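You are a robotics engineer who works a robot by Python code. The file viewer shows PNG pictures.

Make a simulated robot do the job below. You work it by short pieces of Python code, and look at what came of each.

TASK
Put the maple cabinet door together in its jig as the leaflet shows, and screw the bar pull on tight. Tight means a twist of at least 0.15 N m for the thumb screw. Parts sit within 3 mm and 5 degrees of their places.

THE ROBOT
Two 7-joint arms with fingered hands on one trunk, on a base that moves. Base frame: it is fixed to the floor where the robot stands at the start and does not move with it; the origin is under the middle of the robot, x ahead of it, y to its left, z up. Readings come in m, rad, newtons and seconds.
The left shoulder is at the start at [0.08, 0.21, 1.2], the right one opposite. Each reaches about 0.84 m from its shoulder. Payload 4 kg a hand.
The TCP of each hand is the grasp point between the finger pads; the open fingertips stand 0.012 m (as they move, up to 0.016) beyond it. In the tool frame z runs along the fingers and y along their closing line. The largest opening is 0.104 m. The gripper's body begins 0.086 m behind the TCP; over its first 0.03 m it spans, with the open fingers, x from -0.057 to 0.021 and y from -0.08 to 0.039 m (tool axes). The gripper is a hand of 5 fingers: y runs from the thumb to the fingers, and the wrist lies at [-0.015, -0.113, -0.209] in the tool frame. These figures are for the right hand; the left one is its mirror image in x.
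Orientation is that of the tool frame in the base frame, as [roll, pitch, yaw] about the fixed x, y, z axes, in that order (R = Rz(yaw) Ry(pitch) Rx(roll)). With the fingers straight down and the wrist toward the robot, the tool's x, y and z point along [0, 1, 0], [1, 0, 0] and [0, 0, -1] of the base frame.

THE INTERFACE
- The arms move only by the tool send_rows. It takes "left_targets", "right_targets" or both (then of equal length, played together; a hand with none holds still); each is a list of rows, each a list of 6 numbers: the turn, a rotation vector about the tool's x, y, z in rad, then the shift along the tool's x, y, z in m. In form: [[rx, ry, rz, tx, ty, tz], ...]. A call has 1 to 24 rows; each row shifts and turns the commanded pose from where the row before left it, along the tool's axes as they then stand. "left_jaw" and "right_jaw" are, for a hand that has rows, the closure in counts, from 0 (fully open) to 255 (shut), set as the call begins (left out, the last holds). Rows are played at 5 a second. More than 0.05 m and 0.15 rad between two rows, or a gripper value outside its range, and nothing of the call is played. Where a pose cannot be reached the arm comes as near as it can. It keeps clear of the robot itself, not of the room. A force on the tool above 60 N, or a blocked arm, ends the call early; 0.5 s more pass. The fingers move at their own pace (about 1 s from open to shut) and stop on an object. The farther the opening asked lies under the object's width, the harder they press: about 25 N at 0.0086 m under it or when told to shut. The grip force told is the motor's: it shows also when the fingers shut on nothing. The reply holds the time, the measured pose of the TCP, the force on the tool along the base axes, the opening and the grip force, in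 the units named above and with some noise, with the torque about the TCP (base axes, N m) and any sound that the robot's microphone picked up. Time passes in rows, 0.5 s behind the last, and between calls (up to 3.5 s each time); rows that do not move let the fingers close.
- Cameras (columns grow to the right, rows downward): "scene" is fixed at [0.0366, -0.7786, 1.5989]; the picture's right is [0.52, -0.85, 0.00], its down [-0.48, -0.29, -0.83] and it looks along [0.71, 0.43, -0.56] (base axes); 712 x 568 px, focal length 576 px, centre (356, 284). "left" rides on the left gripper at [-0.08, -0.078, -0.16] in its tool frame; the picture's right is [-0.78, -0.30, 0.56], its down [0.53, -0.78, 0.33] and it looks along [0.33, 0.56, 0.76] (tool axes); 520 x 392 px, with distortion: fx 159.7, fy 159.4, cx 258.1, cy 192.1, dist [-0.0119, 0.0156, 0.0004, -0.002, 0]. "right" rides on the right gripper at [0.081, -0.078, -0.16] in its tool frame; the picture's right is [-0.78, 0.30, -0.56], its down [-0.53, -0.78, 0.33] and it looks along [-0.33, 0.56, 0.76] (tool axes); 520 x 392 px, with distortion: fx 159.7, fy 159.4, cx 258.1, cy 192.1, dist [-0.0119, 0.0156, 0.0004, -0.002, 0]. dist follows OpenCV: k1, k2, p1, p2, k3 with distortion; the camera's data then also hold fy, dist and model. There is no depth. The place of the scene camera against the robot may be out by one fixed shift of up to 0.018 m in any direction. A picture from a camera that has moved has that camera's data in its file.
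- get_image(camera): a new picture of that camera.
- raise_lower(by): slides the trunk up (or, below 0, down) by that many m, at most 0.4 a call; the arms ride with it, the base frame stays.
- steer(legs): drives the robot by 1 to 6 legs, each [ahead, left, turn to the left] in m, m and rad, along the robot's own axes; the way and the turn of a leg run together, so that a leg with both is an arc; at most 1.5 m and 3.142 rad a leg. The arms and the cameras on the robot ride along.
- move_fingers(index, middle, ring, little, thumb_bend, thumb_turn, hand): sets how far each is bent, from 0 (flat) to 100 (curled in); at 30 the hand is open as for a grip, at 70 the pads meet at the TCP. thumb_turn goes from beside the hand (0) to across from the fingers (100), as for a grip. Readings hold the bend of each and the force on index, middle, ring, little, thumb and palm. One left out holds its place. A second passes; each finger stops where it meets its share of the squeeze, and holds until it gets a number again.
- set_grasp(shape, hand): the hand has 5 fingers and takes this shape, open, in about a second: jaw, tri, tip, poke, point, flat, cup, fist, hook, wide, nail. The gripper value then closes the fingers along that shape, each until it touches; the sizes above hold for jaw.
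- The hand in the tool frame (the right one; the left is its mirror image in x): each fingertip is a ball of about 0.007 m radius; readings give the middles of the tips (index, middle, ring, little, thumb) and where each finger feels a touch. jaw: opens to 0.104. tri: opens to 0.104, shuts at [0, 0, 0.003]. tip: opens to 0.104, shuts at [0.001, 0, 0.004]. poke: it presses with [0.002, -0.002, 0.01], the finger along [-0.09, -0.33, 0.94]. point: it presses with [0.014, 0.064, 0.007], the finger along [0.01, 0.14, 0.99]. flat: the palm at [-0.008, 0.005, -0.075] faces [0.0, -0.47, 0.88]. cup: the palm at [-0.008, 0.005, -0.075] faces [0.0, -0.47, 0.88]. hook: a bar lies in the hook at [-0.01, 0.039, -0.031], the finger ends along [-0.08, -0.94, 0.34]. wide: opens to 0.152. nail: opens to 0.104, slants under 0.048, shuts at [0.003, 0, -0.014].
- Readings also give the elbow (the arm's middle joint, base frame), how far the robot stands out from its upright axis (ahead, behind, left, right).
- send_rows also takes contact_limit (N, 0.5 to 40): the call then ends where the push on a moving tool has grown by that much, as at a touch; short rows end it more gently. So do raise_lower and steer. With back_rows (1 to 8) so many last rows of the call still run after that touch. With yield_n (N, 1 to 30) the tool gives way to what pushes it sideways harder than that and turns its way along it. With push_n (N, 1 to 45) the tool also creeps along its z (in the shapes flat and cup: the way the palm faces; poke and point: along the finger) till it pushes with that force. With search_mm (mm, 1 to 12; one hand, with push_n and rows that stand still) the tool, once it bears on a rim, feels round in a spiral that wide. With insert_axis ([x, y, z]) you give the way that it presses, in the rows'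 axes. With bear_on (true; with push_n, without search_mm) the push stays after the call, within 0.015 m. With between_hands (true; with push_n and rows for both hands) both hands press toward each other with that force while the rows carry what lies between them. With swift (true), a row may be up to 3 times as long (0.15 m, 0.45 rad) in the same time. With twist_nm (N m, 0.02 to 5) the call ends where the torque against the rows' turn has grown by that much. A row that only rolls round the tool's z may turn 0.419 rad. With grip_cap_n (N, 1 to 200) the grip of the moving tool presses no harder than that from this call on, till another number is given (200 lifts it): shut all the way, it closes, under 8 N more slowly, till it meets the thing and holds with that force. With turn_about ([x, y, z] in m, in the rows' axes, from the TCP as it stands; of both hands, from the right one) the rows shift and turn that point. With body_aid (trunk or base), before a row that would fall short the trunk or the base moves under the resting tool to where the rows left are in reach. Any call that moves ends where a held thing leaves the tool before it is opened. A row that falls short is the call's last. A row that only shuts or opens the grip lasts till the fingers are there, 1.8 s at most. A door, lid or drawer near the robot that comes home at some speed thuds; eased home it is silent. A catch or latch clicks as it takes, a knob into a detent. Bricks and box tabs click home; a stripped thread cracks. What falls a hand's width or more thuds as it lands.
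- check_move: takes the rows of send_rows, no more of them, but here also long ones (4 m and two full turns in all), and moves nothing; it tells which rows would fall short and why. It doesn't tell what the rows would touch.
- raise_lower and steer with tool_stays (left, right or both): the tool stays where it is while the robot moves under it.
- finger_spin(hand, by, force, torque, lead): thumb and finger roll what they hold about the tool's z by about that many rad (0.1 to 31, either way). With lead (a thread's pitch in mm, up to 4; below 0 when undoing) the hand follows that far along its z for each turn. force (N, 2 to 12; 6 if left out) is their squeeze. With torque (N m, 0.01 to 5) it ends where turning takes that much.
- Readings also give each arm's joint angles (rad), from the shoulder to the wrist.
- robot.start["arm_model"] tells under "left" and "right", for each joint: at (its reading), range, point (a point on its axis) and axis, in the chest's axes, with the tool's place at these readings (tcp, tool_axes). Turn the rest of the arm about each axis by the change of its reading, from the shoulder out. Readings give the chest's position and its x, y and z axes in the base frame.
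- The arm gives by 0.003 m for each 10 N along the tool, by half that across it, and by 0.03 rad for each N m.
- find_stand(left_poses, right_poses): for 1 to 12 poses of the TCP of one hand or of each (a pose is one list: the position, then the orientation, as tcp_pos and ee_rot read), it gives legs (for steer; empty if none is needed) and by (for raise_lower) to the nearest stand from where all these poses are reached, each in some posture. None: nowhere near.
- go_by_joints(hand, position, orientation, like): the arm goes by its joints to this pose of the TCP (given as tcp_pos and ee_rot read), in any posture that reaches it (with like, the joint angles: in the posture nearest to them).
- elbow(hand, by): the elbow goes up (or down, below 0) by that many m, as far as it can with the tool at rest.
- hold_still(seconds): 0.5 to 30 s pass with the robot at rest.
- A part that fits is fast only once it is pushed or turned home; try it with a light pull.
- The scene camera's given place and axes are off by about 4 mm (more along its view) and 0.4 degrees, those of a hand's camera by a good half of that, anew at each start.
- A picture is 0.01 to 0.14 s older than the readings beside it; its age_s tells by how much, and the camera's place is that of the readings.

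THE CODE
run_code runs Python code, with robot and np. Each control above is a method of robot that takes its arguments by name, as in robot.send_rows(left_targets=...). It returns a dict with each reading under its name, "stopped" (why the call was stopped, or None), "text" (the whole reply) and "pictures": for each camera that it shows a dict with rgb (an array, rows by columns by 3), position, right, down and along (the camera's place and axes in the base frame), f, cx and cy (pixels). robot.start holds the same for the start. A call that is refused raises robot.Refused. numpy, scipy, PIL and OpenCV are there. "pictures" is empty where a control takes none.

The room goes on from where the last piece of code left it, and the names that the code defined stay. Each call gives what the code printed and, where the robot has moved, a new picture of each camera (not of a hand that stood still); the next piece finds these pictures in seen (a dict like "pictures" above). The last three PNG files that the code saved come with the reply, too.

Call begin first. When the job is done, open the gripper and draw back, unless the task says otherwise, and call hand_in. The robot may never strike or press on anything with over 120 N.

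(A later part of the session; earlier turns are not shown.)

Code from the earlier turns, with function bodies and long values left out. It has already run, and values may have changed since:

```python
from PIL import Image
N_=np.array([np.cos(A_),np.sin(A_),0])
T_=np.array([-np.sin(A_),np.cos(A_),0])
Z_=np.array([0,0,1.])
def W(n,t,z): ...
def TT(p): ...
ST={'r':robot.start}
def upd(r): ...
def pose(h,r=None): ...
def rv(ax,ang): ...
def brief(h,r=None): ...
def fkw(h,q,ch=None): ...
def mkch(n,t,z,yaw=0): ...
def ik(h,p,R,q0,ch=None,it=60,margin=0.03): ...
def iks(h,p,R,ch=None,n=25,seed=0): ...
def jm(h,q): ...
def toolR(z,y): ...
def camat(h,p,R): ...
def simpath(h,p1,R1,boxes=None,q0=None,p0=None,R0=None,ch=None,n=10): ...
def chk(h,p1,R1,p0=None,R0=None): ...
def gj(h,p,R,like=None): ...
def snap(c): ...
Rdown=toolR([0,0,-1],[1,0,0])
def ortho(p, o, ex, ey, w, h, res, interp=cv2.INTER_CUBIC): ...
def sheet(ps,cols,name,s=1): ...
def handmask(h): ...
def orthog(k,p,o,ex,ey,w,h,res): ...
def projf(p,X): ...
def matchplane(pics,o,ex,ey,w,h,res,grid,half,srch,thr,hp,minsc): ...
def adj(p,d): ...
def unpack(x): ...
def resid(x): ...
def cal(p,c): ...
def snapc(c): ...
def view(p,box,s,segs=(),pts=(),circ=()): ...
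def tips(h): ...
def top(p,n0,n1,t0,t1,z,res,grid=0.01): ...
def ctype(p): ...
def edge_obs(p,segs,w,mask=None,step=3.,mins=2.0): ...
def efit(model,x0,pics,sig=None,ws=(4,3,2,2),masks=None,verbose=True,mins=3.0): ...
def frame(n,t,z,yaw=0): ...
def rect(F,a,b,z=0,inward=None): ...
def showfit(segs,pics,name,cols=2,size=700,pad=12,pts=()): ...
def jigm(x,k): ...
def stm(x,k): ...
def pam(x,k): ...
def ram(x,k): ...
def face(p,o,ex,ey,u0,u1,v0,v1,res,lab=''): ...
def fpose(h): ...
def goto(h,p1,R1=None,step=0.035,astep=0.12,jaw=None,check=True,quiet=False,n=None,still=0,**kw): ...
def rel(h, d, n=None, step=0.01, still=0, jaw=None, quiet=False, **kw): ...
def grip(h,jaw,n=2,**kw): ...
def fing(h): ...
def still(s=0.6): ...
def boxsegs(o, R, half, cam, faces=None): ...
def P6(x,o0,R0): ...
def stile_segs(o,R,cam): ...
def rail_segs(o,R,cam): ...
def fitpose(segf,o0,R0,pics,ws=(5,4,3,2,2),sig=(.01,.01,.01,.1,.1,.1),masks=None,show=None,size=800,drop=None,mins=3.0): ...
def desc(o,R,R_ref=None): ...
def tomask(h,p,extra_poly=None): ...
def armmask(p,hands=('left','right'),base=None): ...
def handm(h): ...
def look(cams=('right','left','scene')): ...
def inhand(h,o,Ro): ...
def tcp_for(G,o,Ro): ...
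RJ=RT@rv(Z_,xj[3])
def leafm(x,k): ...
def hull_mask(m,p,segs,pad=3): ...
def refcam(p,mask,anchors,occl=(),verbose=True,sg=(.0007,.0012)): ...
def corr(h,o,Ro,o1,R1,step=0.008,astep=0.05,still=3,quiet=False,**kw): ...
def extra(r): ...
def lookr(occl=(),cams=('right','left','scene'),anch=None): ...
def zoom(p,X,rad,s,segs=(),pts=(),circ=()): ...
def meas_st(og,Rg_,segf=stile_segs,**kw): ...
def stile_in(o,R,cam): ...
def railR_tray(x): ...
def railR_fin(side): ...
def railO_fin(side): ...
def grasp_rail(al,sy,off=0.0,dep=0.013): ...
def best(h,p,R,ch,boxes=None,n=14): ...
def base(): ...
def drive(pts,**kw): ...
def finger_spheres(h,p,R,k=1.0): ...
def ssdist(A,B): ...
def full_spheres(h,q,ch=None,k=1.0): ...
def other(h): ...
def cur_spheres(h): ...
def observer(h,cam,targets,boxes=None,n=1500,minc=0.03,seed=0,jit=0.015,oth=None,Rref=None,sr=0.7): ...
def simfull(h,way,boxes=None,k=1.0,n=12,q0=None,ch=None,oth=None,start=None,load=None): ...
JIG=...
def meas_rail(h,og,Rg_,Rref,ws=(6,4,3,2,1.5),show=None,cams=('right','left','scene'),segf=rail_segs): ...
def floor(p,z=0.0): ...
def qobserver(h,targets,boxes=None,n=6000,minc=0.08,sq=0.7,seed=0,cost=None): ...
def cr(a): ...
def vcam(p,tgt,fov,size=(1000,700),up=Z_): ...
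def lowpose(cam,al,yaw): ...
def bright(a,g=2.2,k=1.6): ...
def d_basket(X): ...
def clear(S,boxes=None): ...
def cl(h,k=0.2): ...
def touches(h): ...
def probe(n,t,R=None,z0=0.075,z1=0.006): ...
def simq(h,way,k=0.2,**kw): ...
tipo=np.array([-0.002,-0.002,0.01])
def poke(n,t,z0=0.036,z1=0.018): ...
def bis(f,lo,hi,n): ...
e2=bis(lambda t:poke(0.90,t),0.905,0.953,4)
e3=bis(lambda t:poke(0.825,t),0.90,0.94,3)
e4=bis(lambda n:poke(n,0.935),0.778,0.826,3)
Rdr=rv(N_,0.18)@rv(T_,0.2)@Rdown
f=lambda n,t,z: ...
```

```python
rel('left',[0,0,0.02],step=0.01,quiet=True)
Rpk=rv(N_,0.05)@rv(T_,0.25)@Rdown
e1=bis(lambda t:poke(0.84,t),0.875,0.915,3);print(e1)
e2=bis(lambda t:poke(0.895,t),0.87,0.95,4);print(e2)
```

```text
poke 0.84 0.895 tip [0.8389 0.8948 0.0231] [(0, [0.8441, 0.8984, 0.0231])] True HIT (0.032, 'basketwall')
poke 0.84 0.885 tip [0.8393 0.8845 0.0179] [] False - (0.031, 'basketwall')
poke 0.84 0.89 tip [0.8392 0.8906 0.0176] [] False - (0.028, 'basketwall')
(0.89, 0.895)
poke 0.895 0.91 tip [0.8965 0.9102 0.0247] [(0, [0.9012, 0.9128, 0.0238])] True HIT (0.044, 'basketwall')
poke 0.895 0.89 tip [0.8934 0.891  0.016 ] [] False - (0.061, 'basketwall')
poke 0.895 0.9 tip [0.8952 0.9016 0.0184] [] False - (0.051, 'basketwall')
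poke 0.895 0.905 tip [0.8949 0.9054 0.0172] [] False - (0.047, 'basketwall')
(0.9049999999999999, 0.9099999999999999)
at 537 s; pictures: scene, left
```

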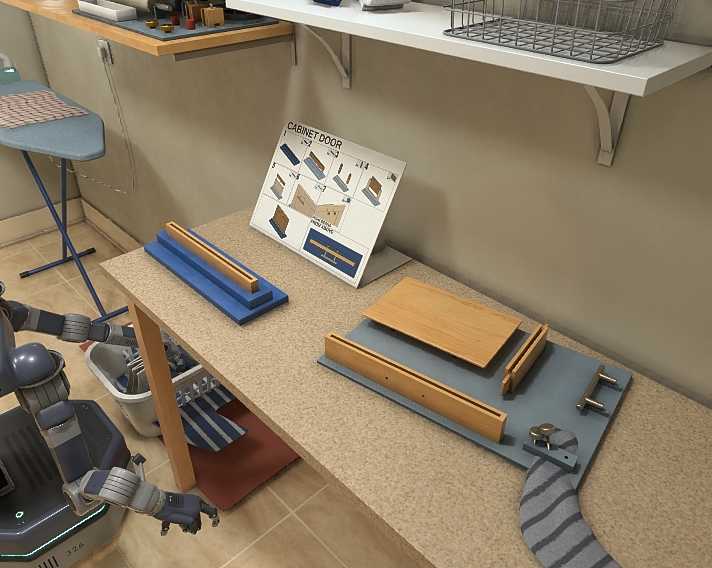

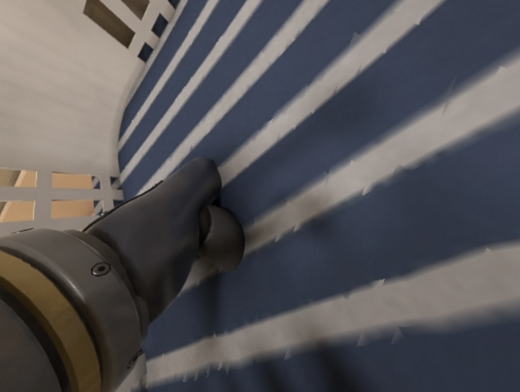

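```python
rel('left',[0,0,0.025],step=0.01,quiet=True)
Rdr=rv(N_,0.12)@rv(T_,0.3)@Rdown
f=lambda n,t,z:W(n,t,z)-Rdr@tipo
print(simq('left',[(f(0.872,0.942,0.05),Rdr),(f(0.872,0.942,0.023),Rdr),(f(0.785,0.865,0.023),Rdr)])[1])
goto('left',f(0.872,0.942,0.042),Rdr,step=0.008,contact_limit=3,quiet=True)
r=goto('left',f(0.872,0.942,0.018),Rdr,step=0.002,contact_limit=3,check=False,quiet=True);print(touches('left'),cl('left'))
r=rel('left',[0,0,-0.0028],n=2,still=3)
for i in range(6):
    r=rel('left',[-0.014,-0.013,0],n=4,still=3,quiet=True);F_=TT(r['left_mean force']);print(TT(pose('left')[0]),F_.round(1),touches('left'),r['stopped'],cl('left'))
    if not touches('left') or touches('left')[0][1][2]<0.019:break
    if F_[2]<6:rel('left',[0,0,-0.0008],n=1,quiet=True)
    if F_[2]>12:rel('left',[0,0,0.0008],n=1,quiet=True)
rel('left',[0,0,0.02],step=0.01,quiet=True)
```

```text
[[0.019  0.3507 0.0001 0.4711]
 [0.014  0.3503 0.     0.3989]
 [0.012  0.3525 0.0001 0.5727]]
[(0, [0.8767, 0.9399, 0.0225])] (0.013, 'basketwall')
left T [0.8776 0.9438 0.0343] z [-0.299  0.119 -0.947] y [ 0.954  0.029 -0.298] F [1.2 0.  5. ] M [-0.02  0.01 -0.02] op 0.0002 gf 0.1 | stop: None
  > left_mean force (n t z) [0.44 0.6  4.3 ]
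[0.8632 0.9306 0.0341] [1.5 1.2 6.9] [(0, [0.8622, 0.9266, 0.0222])] None (0.026, 'basketwall')
[0.8502 0.9175 0.0335] [1.  0.4 5. ] [(0, [0.8499, 0.9136, 0.0213])] None (0.039, 'basketwall')
[0.8372 0.9063 0.035 ] [1.2 1.  7. ] [(0, [0.8377, 0.9029, 0.0232])] None (0.035, 'basketwall')
[0.8229 0.8913 0.0349] [1.5 0.4 5.6] [(0, [0.8242, 0.8884, 0.0226])] None (0.027, 'basketwall')
[0.8101 0.8784 0.0344] [2.1 0.7 8. ] [(0, [0.8101, 0.8753, 0.0226])] None (0.022, 'basketwall')
[0.7956 0.8657 0.035 ] [1.2 1.9 7.4] [(0, [0.7965, 0.8617, 0.023])] None (0.013, 'basketwall')
at 556 s; pictures: scene, left
```

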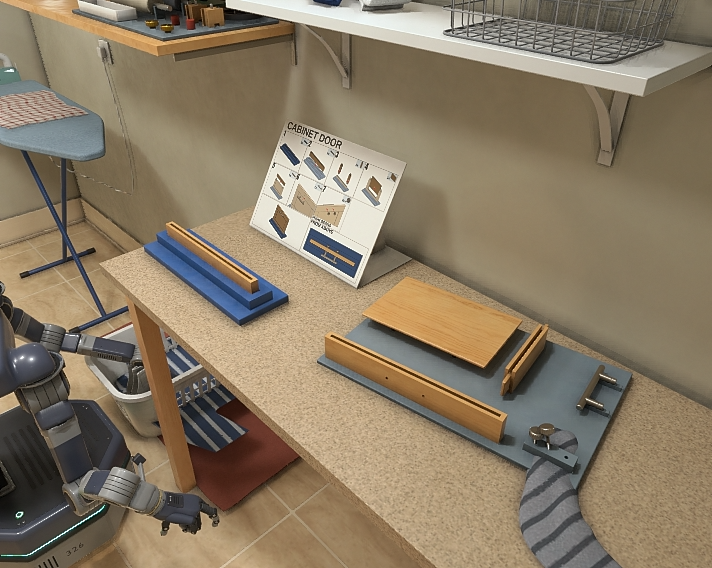

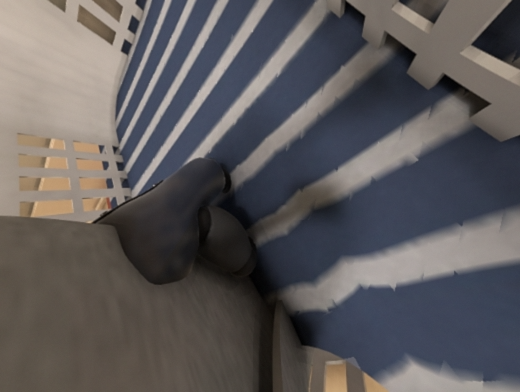

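```python
Rpk=rv(N_,-0.05)@rv(T_,0.3)@Rdown
e1=bis(lambda t:poke(0.80,t),0.82,0.868,4);print(e1)
e2=bis(lambda t:poke(0.85,t),e1[0]-0.012,e1[0]+0.036,4);print(e2)
sl=(e2[1]-e1[1])/0.05
e3=bis(lambda n:poke(-n,e2[1]+0.024+sl*(-n-0.85),z1=0.0195),-0.914,-0.85,4);print(e3)
```

```text
poke 0.8 0.844 tip [0.8023 0.8439 0.0252] [(0, [0.8068, 0.8437, 0.023])] True HIT (0.014, 'basketwall')
poke 0.8 0.832 tip [0.7997 0.8323 0.0182] [] False - (0.011, 'basketwall')
poke 0.8 0.838 tip [0.8014 0.8386 0.0177] [] False - (0.012, 'basketwall')
poke 0.8 0.841 tip [0.8005 0.8403 0.0242] [(0, [0.8052, 0.8446, 0.0214])] True HIT (0.013, 'basketwall')
(0.838, 0.841)
poke 0.85 0.85 tip [0.8487 0.8507 0.0182] [] False - (0.04, 'basketwall')
poke 0.85 0.862 tip [0.8488 0.8613 0.0247] [] True HIT (0.041, 'basketwall')
poke 0.85 0.856 tip [0.8509 0.856  0.0227] [(0, [0.8538, 0.8586, 0.0225])] True HIT (0.041, 'basketwall')
poke 0.85 0.853 tip [0.85   0.853  0.0165] [] False - (0.039, 'basketwall')
(0.853, 0.856)
poke 0.882 0.8896 tip [0.8817 0.89   0.0198] [] False - (0.058, 'basketwall')
poke 0.866 0.8848 tip [0.8671 0.8848 0.022 ] [(0, [0.8701, 0.8858, 0.023])] True - (0.051, 'basketwall')
poke 0.858 0.8824 tip [0.8584 0.8826 0.0256] [(0, [0.8635, 0.8797, 0.0231])] True HIT (0.047, 'basketwall')
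poke 0.862 0.8836 tip [0.8631 0.8838 0.0252] [(0, [0.8684, 0.8803, 0.0231])] True HIT (0.048, 'basketwall')
(-0.866, -0.862)
at 596 s; pictures: scene, left
```

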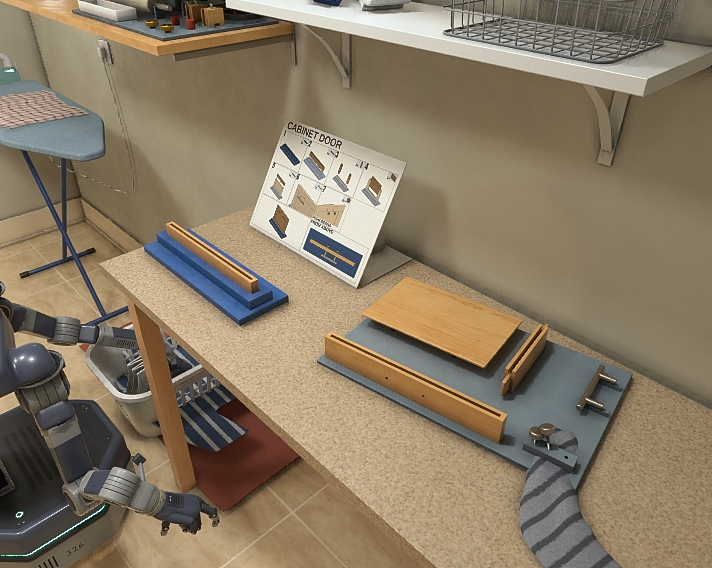

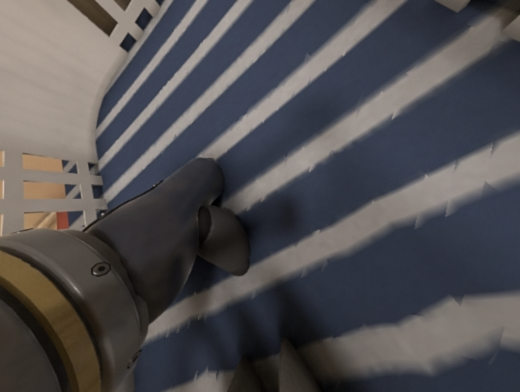

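```python
rel('left',[0,0,0.06],step=0.012,quiet=True)
cr_=W(0.792,0.866,0.018);yr=0.29
for sy in(-1,1):
  for al in(0,0.15):
    for lean in(0,0.12):
        Rq=rv(Z_,yr)@rv(T_,-al)@rv(Z_,sy*np.pi/2)@rv(T_,lean)@Rdown
        out=[]
        for q in iks('left',cr_,Rq,n=16):
            out.append((clear(full_spheres('left',q,k=0.75))[0],round(jm('left',q),2),q.round(2).tolist(),TT(fkw('left',q)[2][3]).round(2).tolist()))
        out.sort(reverse=True);print(sy,al,lean,out[:2])
print(ST['r']['left_joint angles'])
```

```text
-1 0 0 [(0.007, 0.27, [-0.17, 0.95, 2.3, 0.59, -1.03, -1.02, -2.36], [0.63, 0.87, 0.46]), (0.007, 0.09, [-0.11, 1.0, 2.48, 0.59, -1.23, -0.96, -2.39], [0.64, 0.88, 0.48])]
-1 0 0.12 [(0.034, 0.19, [-0.22, 1.01, 2.38, 0.63, -1.19, -0.91, -2.28], [0.63, 0.85, 0.48]), (0.034, 0.1, [-0.19, 1.03, 2.47, 0.63, -1.29, -0.87, -2.29], [0.64, 0.86, 0.49])]
-1 0.15 0 [(-0.0, 0.58, [0.67, 0.83, -1.98, 0.77, -0.93, 0.47, 1.37], [0.55, 1.08, 0.43]), (-0.0, 0.24, [-0.28, 0.96, 2.32, 0.77, -0.79, -0.99, -2.62], [0.62, 0.84, 0.47])]
-1 0.15 0.12 [(0.006, 0.42, [0.57, 0.92, -2.14, 0.82, -1.01, 0.36, 1.68], [0.58, 1.07, 0.45]), (0.006, 0.12, [-0.32, 1.04, 2.44, 0.82, -0.96, -0.83, -2.58], [0.63, 0.83, 0.49])]
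1 0 0 []
1 0 0.12 [(0.026, 0.22, [-0.16, 0.88, -1.83, 0.26, -1.91, 1.26, -0.58], [0.62, 0.9, 0.44]), (0.026, 0.22, [-0.16, 0.87, -1.72, 0.26, -2.03, 1.27, -0.59], [0.61, 0.9, 0.43])]
1 0.15 0 [(-0.011, 0.13, [-0.31, 0.84, -1.88, 0.17, -1.96, 1.28, -0.41], [0.61, 0.87, 0.43]), (-0.011, 0.13, [-0.31, 0.83, -1.74, 0.16, 1.04, -1.29, 2.72], [0.6, 0.87, 0.43])]
1 0.15 0.12 [(0.016, 0.44, [-0.05, 0.83, -1.75, 0.48, -2.24, 1.26, -0.33], [0.61, 0.93, 0.43]), (0.016, 0.26, [-0.62, 0.96, 2.3, 0.48, 0.5, 0.91, -0.67], [0.58, 0.76, 0.47])]
[0.48, 0.768, -1.257, 0.85, 0.668, -0.909, 0.424]
at 598 s; pictures: scene, left
```

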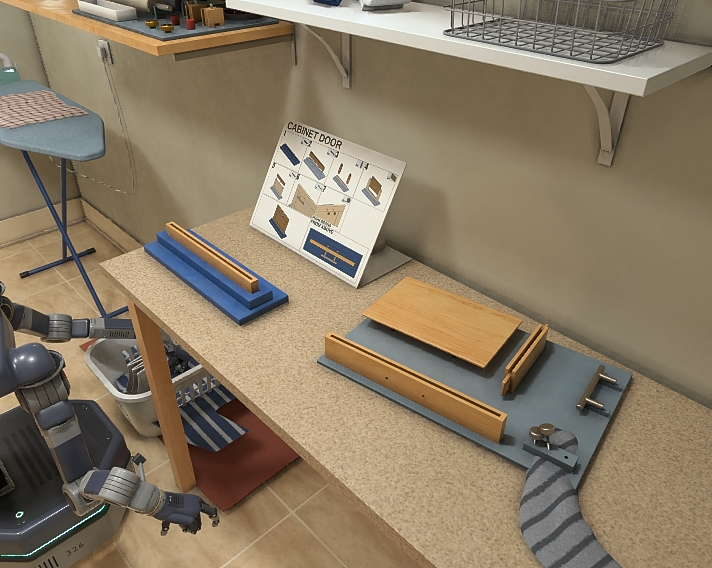

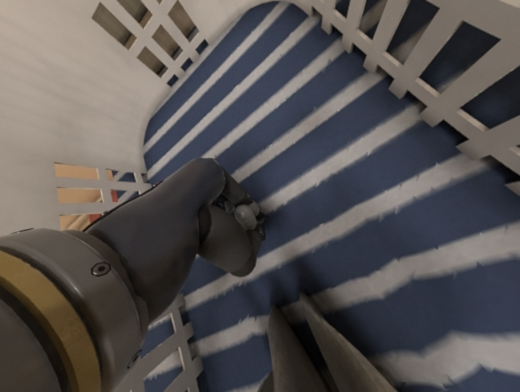

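```python
d_=W(np.cos(yr),np.sin(yr),0);cg=cr_+0.014*d_
Rq=rv(Z_,yr)@rv(Z_,-np.pi/2)@rv(T_,0.09)@Rdown
goto('left',W(0.82,0.87,0.14),step=0.015,quiet=True)
upd(robot.set_grasp(shape='jaw',hand='left'))
q,sm=simfull('left',[(cg+0.12*Z_,Rq),(cg,Rq)],k=0.75)
r=goto('left',cg+0.12*Z_,Rq,jaw=85,astep=0.06,contact_limit=4);print(cl('left',0.75),TT(r['left_elbow']),r['left_joint angles'])
r=upd(robot.elbow(hand='left',by=0.05));print(cl('left',0.75),TT(r['left_elbow']),r['left_joint angles'])
q,sm=simfull('left',[(cg,Rq)],k=0.75);fing('left')
```

```text
sim [ 0.76  0.8  -1.44  1.08  1.34 -1.02 -1.12] clear (0.066, 'basketwall') other 0.360 err 0.0000 jm 0.92
  sim [ 0.46  0.71 -1.29  0.53  1.55 -0.83 -1.55] clear (0.017, 'basketwall') other 0.353 err 0.0000 jm 0.49
left T [0.8053 0.8699 0.138 ] z [-0.027  0.091 -0.996] y [ 0.29  -0.952 -0.094] F [0.4 0.1 0.4] M [ 0.02  0.03 -0.02] op 0.0718 gf 0.0 | stop: None
(0.066, 'basketwall') [0.5208 1.0817 0.4157] [0.773, 0.796, -1.44, 1.094, 1.323, -1.028, -1.115]
(0.066, 'basketwall') [0.5547 1.1092 0.4687] [0.763, 1.002, -1.773, 1.094, 1.646, -0.826, -1.087]
  sim [ 0.49  0.78 -1.58  0.55  1.82 -0.75 -1.55] clear (0.016, 'basketwall') other 0.357 err 0.0000 jm 0.51
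  fingers [0.1, 0.0, 0.1, 0.0, 0.0, 0.0] bend [43.0, 43.0, 43.0, 44.0, 42.0, 99.0] tips [[-5.3, 41.7, 4.2], [11.7, 41.8, 4.3], [28.0, 41.6, 0.2], [43.2, 44.0, -12.8], [-0.1, -42.4, 2.8]]
at 606 s; pictures: scene, left
```

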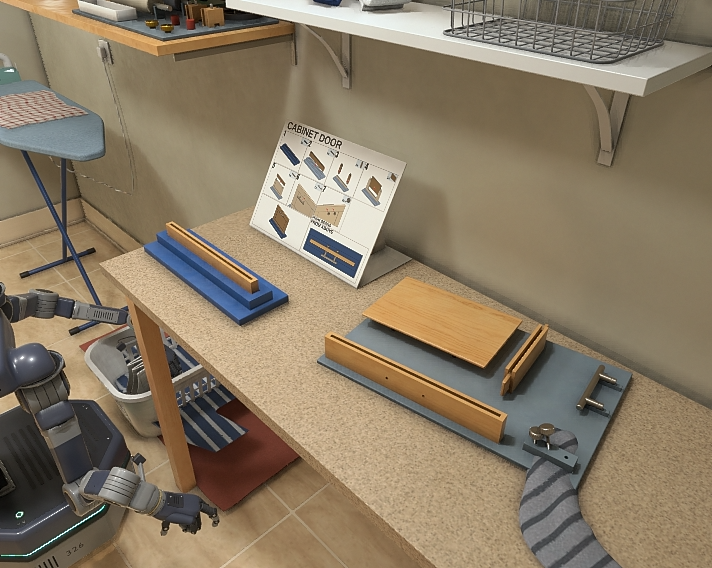

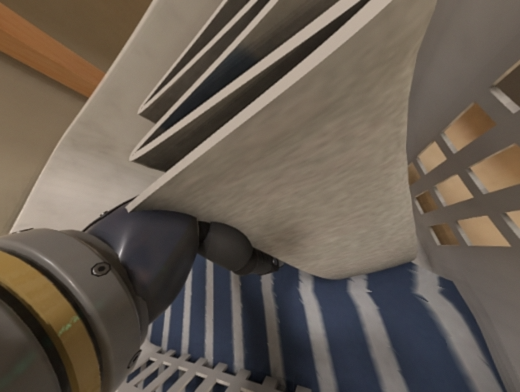

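```python
r=goto('left',cg+0.04*Z_,Rq,step=0.005,contact_limit=3);print(cl('left',0.75),TT(r['left_elbow']),touches('left'))
if not r['stopped']:
    r=goto('left',cg-0.004*Z_,Rq,step=0.0025,contact_limit=3,check=False);print(cl('left',0.75),TT(r['left_elbow']),touches('left'))
```

```text
left T [0.8083 0.8681 0.0566] z [-0.031  0.079 -0.996] y [ 0.281 -0.956 -0.084] F [-0.4 -0.6 -0.9] M [0.   0.02 0.  ] op 0.0718 gf 0.0 | stop: None
(0.024, 'basketwall') [0.5557 1.066  0.431 ] []
left T [0.8051 0.8696 0.0194] z [-0.025  0.084 -0.996] y [ 0.282 -0.955 -0.087] F [-0.9  0.9  1.1] M [-0.03 -0.03 -0.04] op 0.0697 gf 0.1 | stop: stopped in row 18 (left hand): the force on the tool changed by as much as was asked; the commanded pose now lies on the row's line, as far along as the tool got
  > stopped in row 18 (left hand): the force on the tool changed by as much as was asked; the commanded pose now lies on the row's line, as far along as the tool got
(0.016, 'basketwall') [0.558  1.039  0.4137] [(1, [0.824, 0.8342, 0.004])]
at 614 s; pictures: scene, left
```

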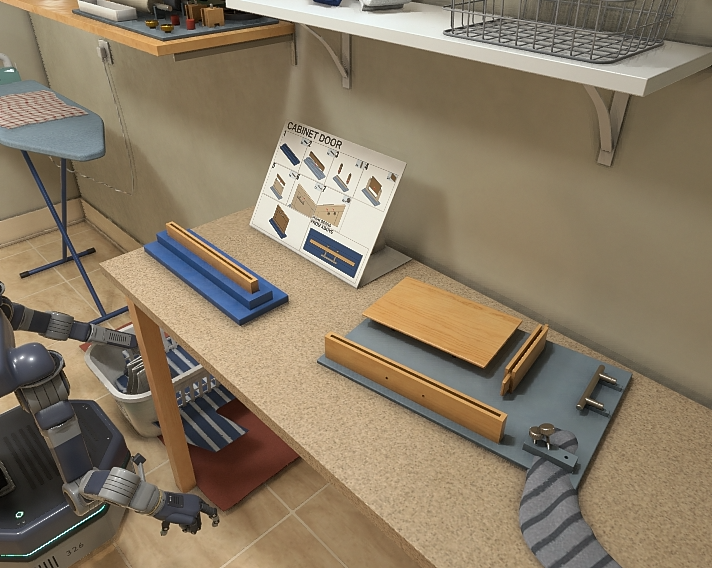

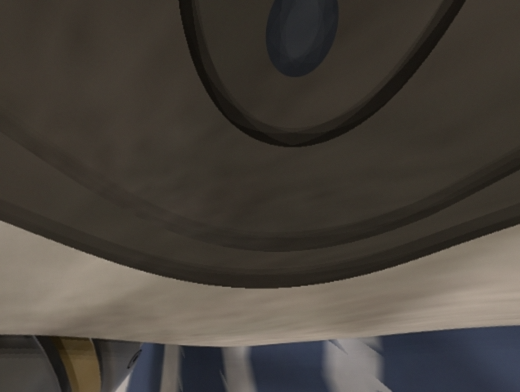

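```python
p,R=fpose('left');R2=R@rv([1,0,0],-0.04)
if (R2[:,1]@Z_)<(R[:,1]@Z_):R2=R@rv([1,0,0],0.04)
piv=p+R@np.array([0,0.042,0.01]);p2=piv-R2@np.array([0,0.042,0.01])+0.0006*Z_
r=goto('left',p2,R2,n=4,contact_limit=3,check=False);print(touches('left'),cl('left',0.75))
grip('left',255,n=8,grip_cap_n=16);print(touches('left'))
rel('left',[0,0,0.012],step=0.003,still=3);fing('left');print(touches('left'))
```

```text
left T [0.8043 0.8708 0.0191] z [-0.012  0.049 -0.999] y [ 0.282 -0.958 -0.051] F [-0.2 -0.4  1.1] M [-0.05 -0.01 -0.04] op 0.0695 gf 0.1 | stop: None
[(1, [0.8223, 0.8334, 0.0057])] (0.007, 'basketwall')
left T [0.8043 0.871  0.0192] z [-0.012  0.047 -0.999] y [ 0.282 -0.958 -0.049] F [-0.3 -0.1  0.7] M [-0.06  0.    0.03] op 0.0442 gf 16.3 | stop: None
  > left_mean force (n t z) [-0.04  0.21  0.7 ]
  fingers [9.6, 5.0, 2.4, 0.0, 16.1, 0.1] bend [54.0, 54.0, 53.0, 58.0, 55.0, 100.0] tips [[-6.0, 28.1, 4.0], [11.0, 28.6, 4.2], [27.1, 29.6, -0.8], [43.0, 24.6, -11.7], [-1.3, -32.6, 3.4]]
[(0, [0.8052, 0.8457, 0.0133]), (1, [0.8215, 0.8511, 0.0142]), (2, [0.8376, 0.8555, 0.0173]), (4, [0.7951, 0.8981, 0.0174])]
left T [0.8039 0.8706 0.0304] z [-0.011  0.049 -0.999] y [ 0.282 -0.958 -0.051] F [-0.9 -0.5 -2. ] M [0.   0.   0.01] op 0.0437 gf 16.3 | stop: None
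  > left_mean force (n t z) [-0.14  0.18 -1.08]
  fingers [9.9, 5.7, 2.3, 0.4, 15.4, 0.0] bend [54.0, 54.0, 53.0, 58.0, 55.0, 100.0] tips [[-5.1, 27.3, 3.9], [11.0, 28.6, 4.2], [28.3, 29.6, -0.4], [43.0, 24.6, -11.7], [0.1, -31.7, 3.3]]
[(0, [0.8064, 0.8454, 0.0252]), (1, [0.8215, 0.85, 0.0253]), (2, [0.8372, 0.8546, 0.03]), (3, [0.8515, 0.8591, 0.0355]), (4, [0.7962, 0.8977, 0.0284])]
at 620 s; pictures: scene, left
```

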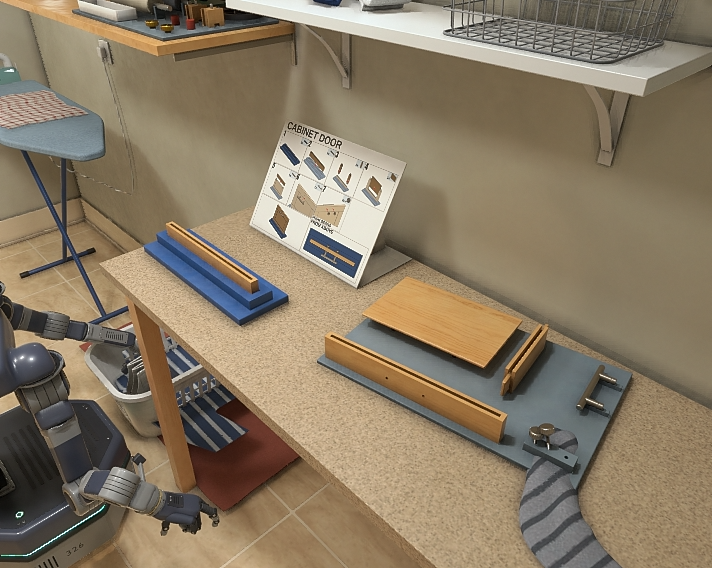

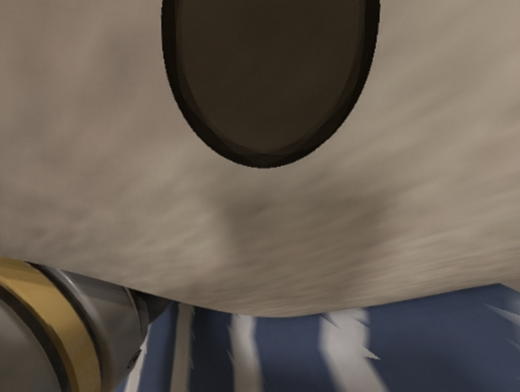

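```python
r=rel('left',[0.0,-0.012,0.05],step=0.008,still=1,contact_limit=5);print(cl('left',0.6))
still(3);fing('left')
r=rel('left',[0.0,0,0.12],step=0.012,still=1);print(cl('left',0.6));fing('left')
r=rel('left',[0.0,0,0.14],step=0.015,still=3);print(cl('left',0.6));fing('left')
c=snapc('left');Image.fromarray(view(c,(170,60,450,340),3.5)).save('a.png')
```

```text
left T [0.8036 0.8584 0.0796] z [-0.011  0.049 -0.999] y [ 0.282 -0.958 -0.051] F [ 1.  -0.2 -0.9] M [-0.02 -0.01  0.01] op 0.0437 gf 16.1 | stop: None
(0.033, 'basketwall')
  fingers [9.8, 5.6, 3.1, 0.4, 16.1, 0.1] bend [54.0, 53.0, 53.0, 58.0, 55.0, 100.0] tips [[-8.0, 27.7, 3.5], [9.4, 28.6, 4.1], [28.3, 29.6, -0.4], [44.3, 25.0, -12.5], [1.4, -31.7, 3.4]]
left T [0.8034 0.8583 0.2007] z [-0.011  0.046 -0.999] y [ 0.283 -0.958 -0.048] F [ 0.7 -0.3 -1.7] M [ 0.02 -0.03  0.01] op 0.0431 gf 16.0 | stop: None
(0.101, 'basketwall')
  fingers [11.0, 5.5, 2.3, 0.2, 15.8, 0.0] bend [54.0, 53.0, 53.0, 58.0, 55.0, 100.0] tips [[-5.9, 27.9, 4.2], [9.4, 28.6, 4.1], [28.3, 29.6, -0.4], [42.1, 24.6, -12.4], [-0.9, -32.2, 3.2]]
left T [0.8036 0.8574 0.3411] z [-0.012  0.048 -0.999] y [ 0.282 -0.958 -0.05 ] F [-0.7 -0.2 -0.9] M [-0.02 -0.03  0.04] op 0.0431 gf 16.3 | stop: None
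  > left_mean force (n t z) [-0.23 -0.25 -0.91]
(0.126, 'iron')
  fingers [11.0, 5.5, 2.3, 0.1, 15.6, 0.0] bend [54.0, 53.0, 53.0, 58.0, 55.0, 100.0] tips [[-5.9, 27.9, 4.2], [9.4, 28.6, 4.1], [28.3, 29.6, -0.4], [42.1, 24.6, -12.4], [-0.9, -32.2, 3.2]]
at 630 s; pictures: scene, left, a.png
```

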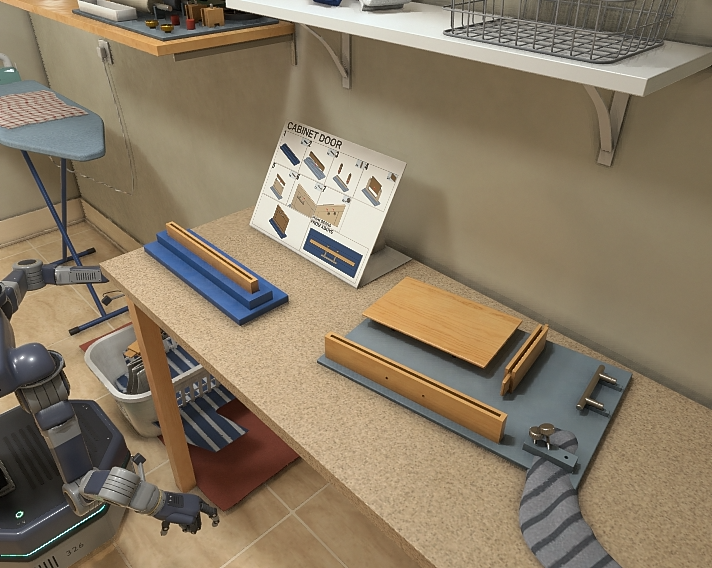

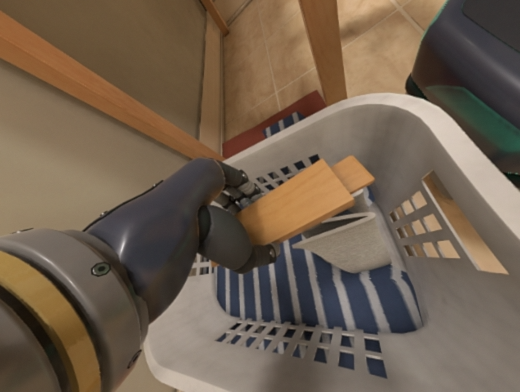

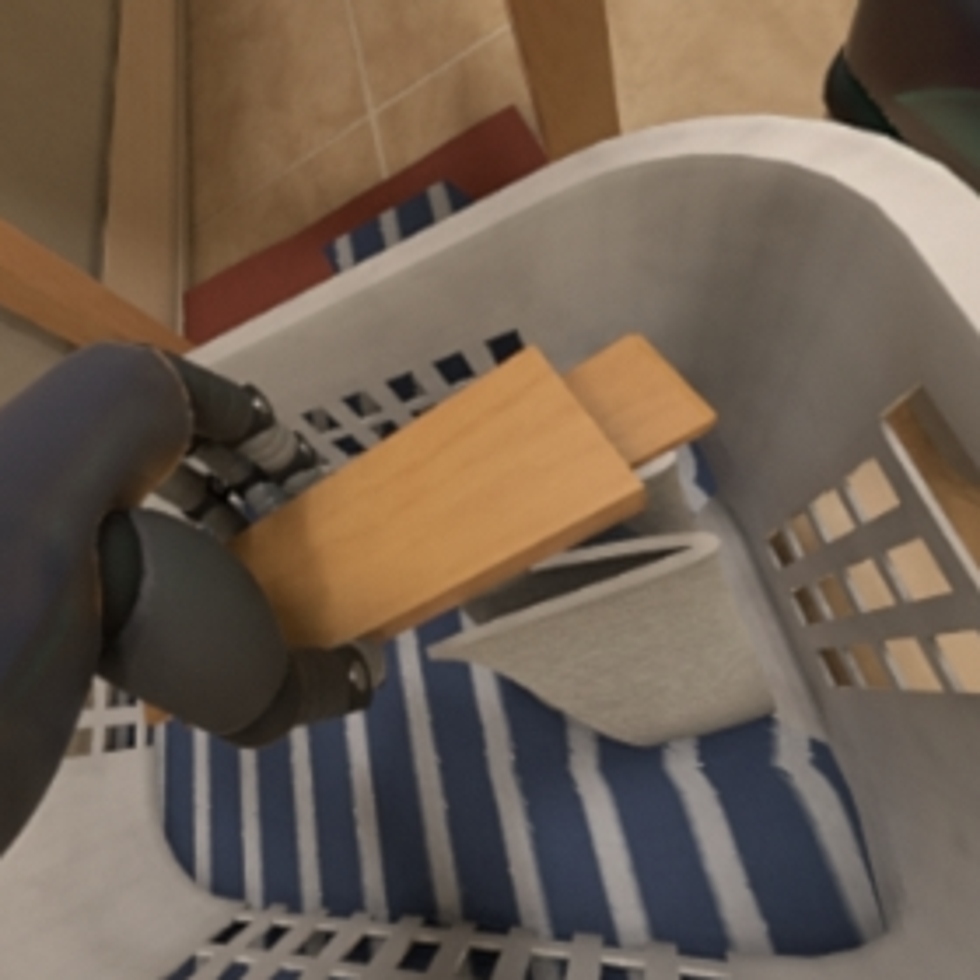

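```python
r=rel('left',[-0.03,0.0,0.06],step=0.015,still=1)
drive([(-0.05,0.66)],contact_limit=25);fing('left')
r=upd(robot.raise_lower(by=0.36));r=upd(robot.raise_lower(by=0.34));print(r['chest position'],r['stopped']);fing('left');brief('left');brief('right')
pics,masks=look(('left',))
p,R=fpose('left');Ro=np.stack([-R[:,2],R[:,0],R[:,1]],1);Ro[:,0]=np.cross(Ro[:,1],Ro[:,2]);o=p+R@np.array([-0.014,-0.002,0.005])
o,Ro=fitpose(rail_segs,o,Ro,pics,masks=masks,ws=(8,6,4,3,2,1.5),sig=(.003,.003,.002,.1,.1,.1),show='a.png',size=700)
G=inhand('left',o,Ro);print(G)
```

```text
left T [0.7731 0.8576 0.4007] z [-0.01   0.049 -0.999] y [ 0.281 -0.958 -0.05 ] F [-0.1  0.4 -2.1] M [ 0.03 -0.02  0.  ] op 0.043 gf 16.0 | stop: None
base [-0.0526  0.659  -0.002 ] z 0.6254 None
   left [0.4159 0.8072 0.3999] clear (0.23, 'basketwall') elbow [0.19 1.12 0.59]
   right [0.1579 0.0781 0.342 ] clear (0.482, 'table') elbow [0.02 0.34 0.35]
  fingers [10.9, 5.9, 2.0, 0.1, 15.8, 0.1] bend [54.0, 53.0, 53.0, 58.0, 54.0, 100.0] tips [[-5.9, 27.9, 4.2], [9.4, 28.6, 4.1], [27.7, 30.3, -0.2], [42.1, 24.6, -12.4], [-0.9, -32.2, 3.2]]
[0.1207, 0.6493, 1.3261] None
  fingers [11.3, 5.9, 1.8, 0.3, 15.6, 0.1] bend [54.0, 54.0, 53.0, 58.0, 54.0, 100.0] tips [[-6.2, 27.7, 3.9], [10.9, 28.1, 3.4], [28.4, 30.1, 0.3], [42.1, 24.6, -12.4], [-1.1, -32.4, 3.0]]
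left T [0.4163 0.8065 1.1006] z [-0.012  0.048 -0.999] y [ 0.282 -0.958 -0.05 ] F [ 0.6  0.2 -1.2] M [-0.01 -0.    0.  ] op 0.0427 gf 16.1 | stop: None
right T [0.1594 0.0776 1.0392] z [ 0.002 -0.003 -1.   ] y [ 0.881 -0.474  0.004] F [-0.8 -0.3  0.3] M [ 0.01 -0.02  0.01] op 0.102 gf 0.0 | stop: None
x [ 0.0021 -0.0032 -0.004  -0.2655 -0.1646  0.0074] 
sd [0.0002 0.0004 0.0012 0.0112 0.0174 0.0048] {'left': (90, 0.14)}
(array([-0.0129,  0.0019,  0.0088]), array([[ 0.083 ,  0.9966, -0.0004],
       [ 0.2958, -0.0242,  0.9549],
       [ 0.9516, -0.0794, -0.2968]]))
at 649 s; pictures: scene, right, left, a.png
```

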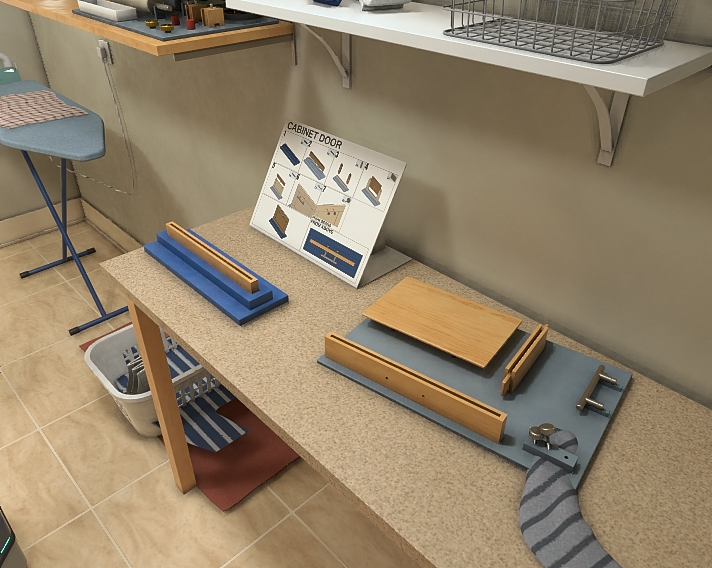

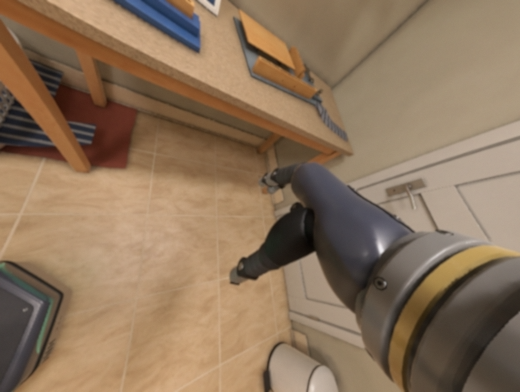

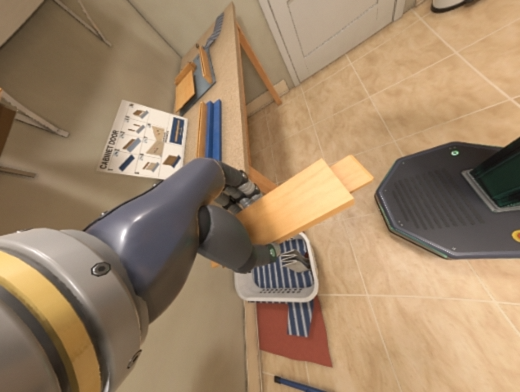

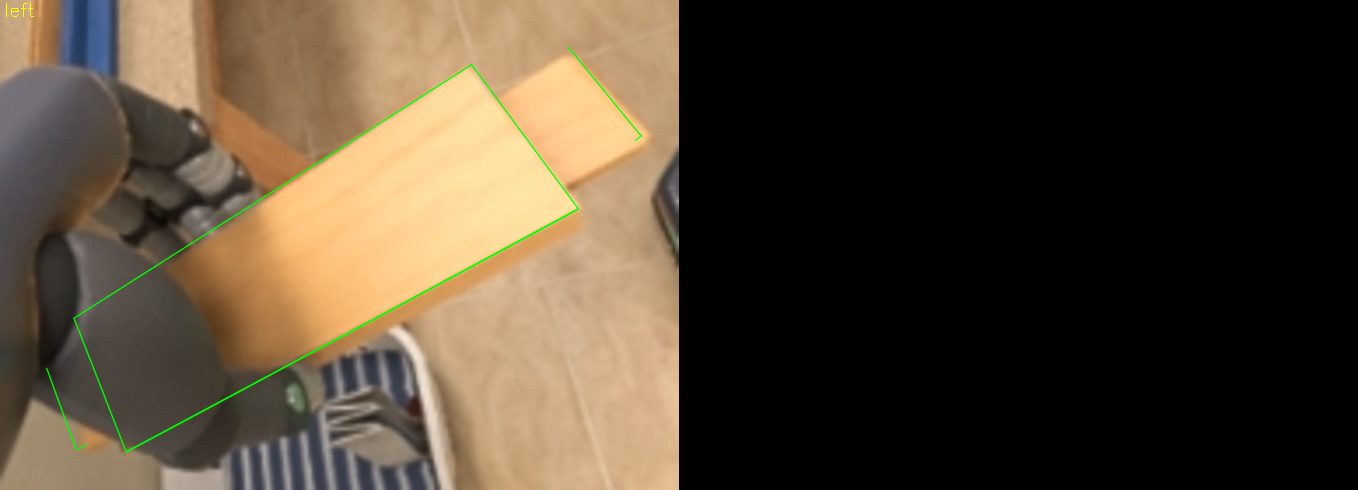

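```python
Gm=np.stack([np.cross([1,0,0],[0,1,0.]),[1,0,0],[0,1,0]],1).astype(float);Gm[:,0]=np.cross(Gm[:,1],Gm[:,2]);G=(np.array([-0.014,-0.002,0.005]),Gm)
goto('right',W(0.30,0.25,1.10),Rdown)
goto('left',W(0.42,0.80,1.12),rv(Z_,-np.pi/2)@Rdown,step=0.02,astep=0.08)
drive([(-0.05,0.15),(0.20,0.15)],contact_limit=25);fing('left')
RfL=np.stack([np.cross(Z_,-RJ[:,1]),Z_,-RJ[:,1]],1)
pf,Rfin=tcp_for(G,railO_fin(1),RfL);print(TT(pf),TT(Rfin[:,2]),ST['r']['left_joint angles'])
for tz in(1.2,1.33,1.42):
  for bt in(0.15,0.3):
    ch=mkch(0.2,bt,tz);o_=[]
    for q in iks('left',pf,Rfin,ch,n=16):
        if abs(q[2])<1.7:o_.append((round(jm('left',q),2),clear(full_spheres('left',q,ch,k=.5),JIG),q.round(2).tolist()))
    o_.sort(reverse=True);print(tz,bt,o_[:4])
```

```text
right T [0.2983 0.2501 1.1018] z [ 0.004 -0.002 -1.   ] y [ 1.    -0.007  0.004] F [0.1 0.3 1. ] M [ 0.03 -0.    0.03] op 0.102 gf 0.0 | stop: None
left T [0.4189 0.7994 1.1213] z [-0.003 -0.001 -1.   ] y [ 0.003 -1.     0.001] F [ 0.2 -0.1  0. ] M [ 0.02 -0.03  0.01] op 0.0424 gf 15.8 | stop: None
base [ 0.1998  0.1548 -0.001 ] z 1.3263 None
   left [0.6673 0.2962 1.1194] clear (0.087, 'woodshelf') elbow [0.46 0.6  1.28]
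   right [ 0.5481 -0.2537  1.1028] clear (0.262, 'table') elbow [ 0.31 -0.18  1.05]
  fingers [10.7, 6.5, 2.3, 0.6, 15.9, 0.0] bend [54.0, 54.0, 53.0, 58.0, 54.0, 100.0] tips [[-5.9, 27.1, 4.0], [11.1, 29.3, 3.5], [28.4, 30.1, 0.3], [42.1, 24.6, -12.4], [0.2, -32.0, 3.1]]
[0.7711 0.4633 1.0265] [1.     0.0018 0.    ] [0.859, 1.438, -1.414, 1.522, 1.948, -1.328, -0.951]
1.2 0.15 [(0.62, (0.051, 'table'), [0.43, 0.36, 0.28, 1.6, -1.75, 1.39, 0.38]), (0.52, (0.051, 'table'), [1.35, 0.51, -0.96, 1.6, -1.35, 0.99, 0.38]), (0.46, (0.051, 'table'), [0.06, 0.45, 0.78, 1.6, -1.91, 1.55, 0.34]), (0.37, (0.051, 'table'), [-0.06, 0.52, 0.98, 1.6, -2.0, 1.63, 0.31])]
1.2 0.3 [(0.73, (0.051, 'table'), [-0.47, 0.2, 0.78, 1.84, -1.98, 1.06, 0.48]), (0.73, (0.051, 'table'), [-0.49, 0.21, 0.8, 1.84, -1.98, 1.06, 0.47]), (0.68, (0.051, 'table'), [-0.88, 0.48, 1.41, 1.84, -2.15, 1.33, 0.33]), (0.67, (0.051, 'table'), [-0.89, 0.49, 1.42, 1.84, -2.16, 1.34, 0.32])]
1.33 0.15 [(0.53, (0.051, 'table'), [1.34, 0.37, -0.98, 1.28, -1.23, 1.06, -0.09]), (0.53, (0.051, 'table'), [0.05, 0.33, 0.82, 1.28, -1.8, 1.47, -0.06]), (0.52, (0.051, 'table'), [0.02, 0.34, 0.87, 1.28, -1.83, 1.49, -0.07]), (0.47, (0.051, 'table'), [-0.07, 0.38, 1.02, 1.28, -1.89, 1.54, -0.08])]
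1.33 0.3 [(1.06, (0.051, 'table'), [-0.59, 0.05, 0.86, 1.51, -1.59, 0.91, -0.03]), (0.94, (0.051, 'table'), [-0.93, 0.09, 1.24, 1.51, -1.64, 0.95, -0.04]), (0.34, (0.051, 'table'), [1.53, 0.28, -1.6, 1.51, -1.19, 0.59, -0.12]), (0.03, (0.051, 'table'), [1.52, 0.35, -1.66, 1.51, 2.07, -0.53, 2.97])]
1.42 0.15 [(0.64, (0.051, 'table'), [1.22, 0.4, -0.99, 0.93, -1.0, 1.1, -0.44]), (0.63, (0.051, 'table'), [1.24, 0.41, -1.03, 0.92, -0.97, 1.09, -0.45]), (0.54, (0.051, 'table'), [0.17, 0.36, 0.78, 0.92, -1.8, 1.47, -0.38]), (0.5, (0.051, 'table'), [0.1, 0.39, 0.93, 0.92, -1.88, 1.51, -0.39])]
1.42 0.3 [(1.06, (0.051, 'table'), [-0.32, 0.08, 0.6, 1.17, -1.38, 0.95, -0.41]), (1.03, (0.051, 'table'), [-0.55, 0.1, 0.87, 1.17, -1.42, 0.98, -0.4]), (0.85, (0.051, 'table'), [-0.91, 0.26, 1.5, 1.17, -1.69, 1.15, -0.4]), (0.5, (0.051, 'table'), [1.37, 0.3, -1.56, 1.17, -0.74, 0.67, -0.62])]
at 669 s; pictures: scene, right, left
```

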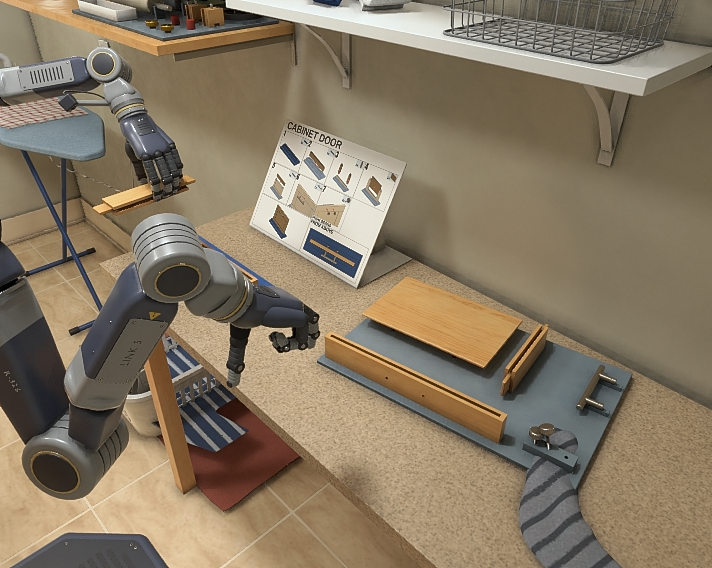

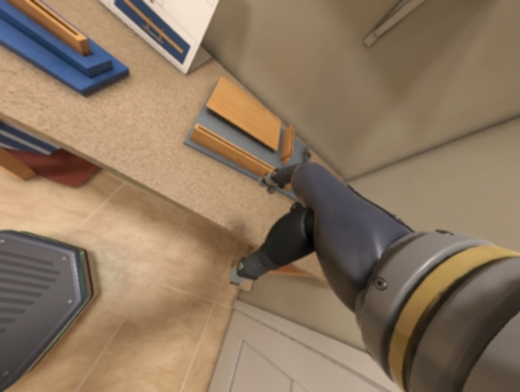

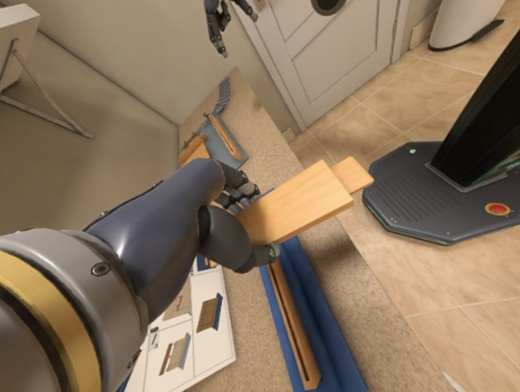

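```python
def load_spheres(G,pts,r): return np.c_[np.array(pts)@G[1].T+G[0],np.full(len(pts),r)]
LR=load_spheres(G,[[0,y,0] for y in np.linspace(-.085,.085,7)],0.027)
def jpath(h,q1,boxes=None,load=None,k=1.0,q0=None,n=12):
    q0=np.array(ST['r'][h+'_joint angles']) if q0 is None else q0;oth=cur_spheres(other(h));w=(9,'');do=9
    for f in np.linspace(0,1,n+1):
        q=q0+(q1-q0)*f;S=full_spheres(h,q,k=k);p,R,_,_=fkw(h,q)
        if load is not None:S=np.vstack([S,np.c_[load[:,:3]@R.T+p,load[:,3]]])
        w=min(w,clear(S,boxes));do=min(do,ssdist(S,oth))
    print('  jpath',w,'other %.3f'%do);return w[0],do
goto('left',W(0.68,0.22,1.10),step=0.02)
pt=W(0.74,0.28,1.14);q,e=ik('left',pt,Rfin,np.array([1.3,0.4,-1.0,1.3,-1.25,1.05,-0.1]));print(q,e)
c_,do=jpath('left',q,JIG,LR)
if c_>0.04 and do>0.05:
    gj('left',pt,Rfin,q);print(ST['r']['left_joint angles']);still(1);fing('left')
```

```text
left T [0.6806 0.219  1.1005] z [-0.003 -0.001 -1.   ] y [ 0.003 -1.     0.001] F [-0.3 -0.6 -1.7] M [ 0.   -0.04  0.01] op 0.0424 gf 15.9 | stop: None
[ 1.4008  0.0321 -1.3218  1.9294 -1.9318  0.786   0.5299] 9.872082951825586e-05
  jpath (0.06, 'bst') other 0.336
code90:15: UserWarning: Gimbal lock detected. Setting third angle to zero since it is not possible to uniquely determine all angles.
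  gj('left',pt,Rfin,q);print(ST['r']['left_joint angles']);still(1);fing('left')
left T [0.7393 0.2801 1.141 ] z [1.    0.004 0.002] y [ 0.004 -1.     0.   ] F [-1.2  0.5 -1.4] M [-0.01  0.02 -0.01] op 0.0422 gf 16.2 | stop: None
[0.99, 1.503, -2.255, 1.943, -1.23, -0.731, 1.005]
  fingers [10.1, 6.1, 2.7, 0.1, 16.0, 0.0] bend [54.0, 54.0, 53.0, 58.0, 54.0, 100.0] tips [[-5.9, 27.1, 4.0], [11.1, 29.3, 3.5], [27.8, 29.5, -0.5], [42.1, 24.6, -12.4], [0.7, -32.2, 2.6]]
at 676 s; pictures: scene, left
```

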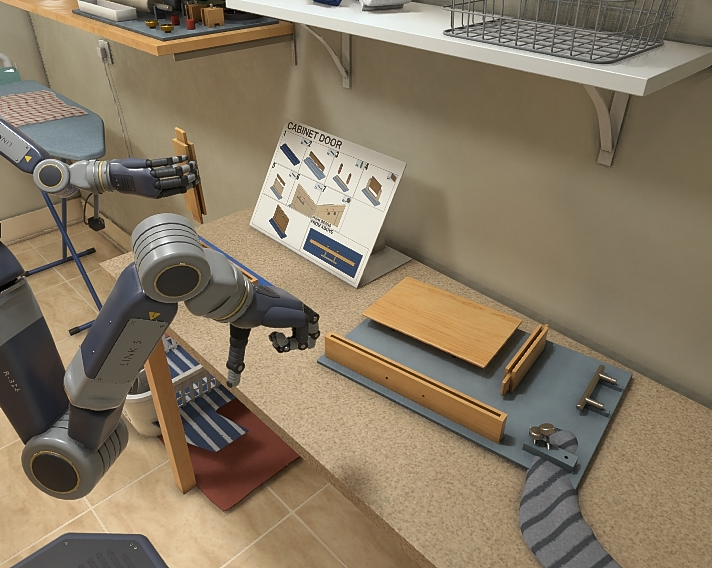

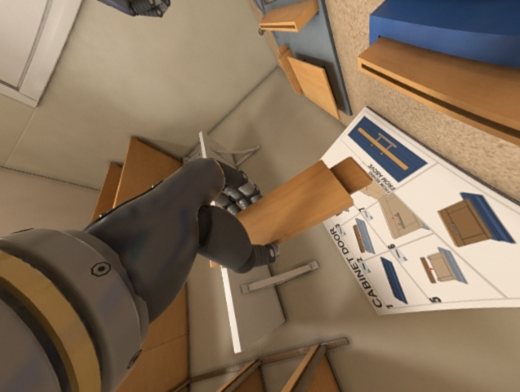

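```python
drive([(0.22,0.25)],tool_stays='left')
simfull('left',[(pf+0.05*Z_,Rfin),(pf,Rfin)],JIG,k=0.5)
Of=railO_fin(1)
qf,_=simq('left',[(pf+0.02*Z_,Rfin)]);oth=np.vstack([full_spheres('left',qf),cur_spheres('left')])
bx={**JIG,'rail':([0.76,0.26,0.93],[0.79,0.50,1.27])}
ob=observer('right',W(0.66,0.10,1.08),[Of-0.1*Z_,Of+0.12*Z_,W(0.74,0.28,1.05)],bx,minc=0.04,n=5000,oth=oth,jit=0.03);print(TT(ob[0]),ob[2],TT(ob[1][:,2]))
q,sm=simfull('right',[ob[:2]],bx)
```

```text
base [0.2202 0.25   0.008 ] z 1.326 None
   left [0.7411 0.2793 1.1396] clear (0.165, 'table') elbow [0.52 0.66 1.28]
   right [ 0.5706 -0.1584  1.1014] clear (0.245, 'table') elbow [ 0.33 -0.08  1.05]
  sim [ 1.06  1.49 -2.46  1.68 -1.65 -0.87  1.45] clear (0.101, 'table') other 0.356 err 0.0000 jm 0.11
  sim [ 1.01  1.35 -2.51  1.53 -1.71 -0.93  1.47] clear (0.051, 'table') other 0.389 err 0.0001 jm 0.05
[0.8323 0.1604 1.0262] [ 0.5882  0.4163 -0.6384  1.2695  1.6322 -0.7363 -1.0723] [ 0.4107  0.6487 -0.6407]
  sim [ 0.55  0.41 -0.58  1.27  1.61 -0.76 -1.07] clear (0.04, 'bst') other 0.105 err 0.0002 jm 0.12
at 679 s; pictures: scene, right
```

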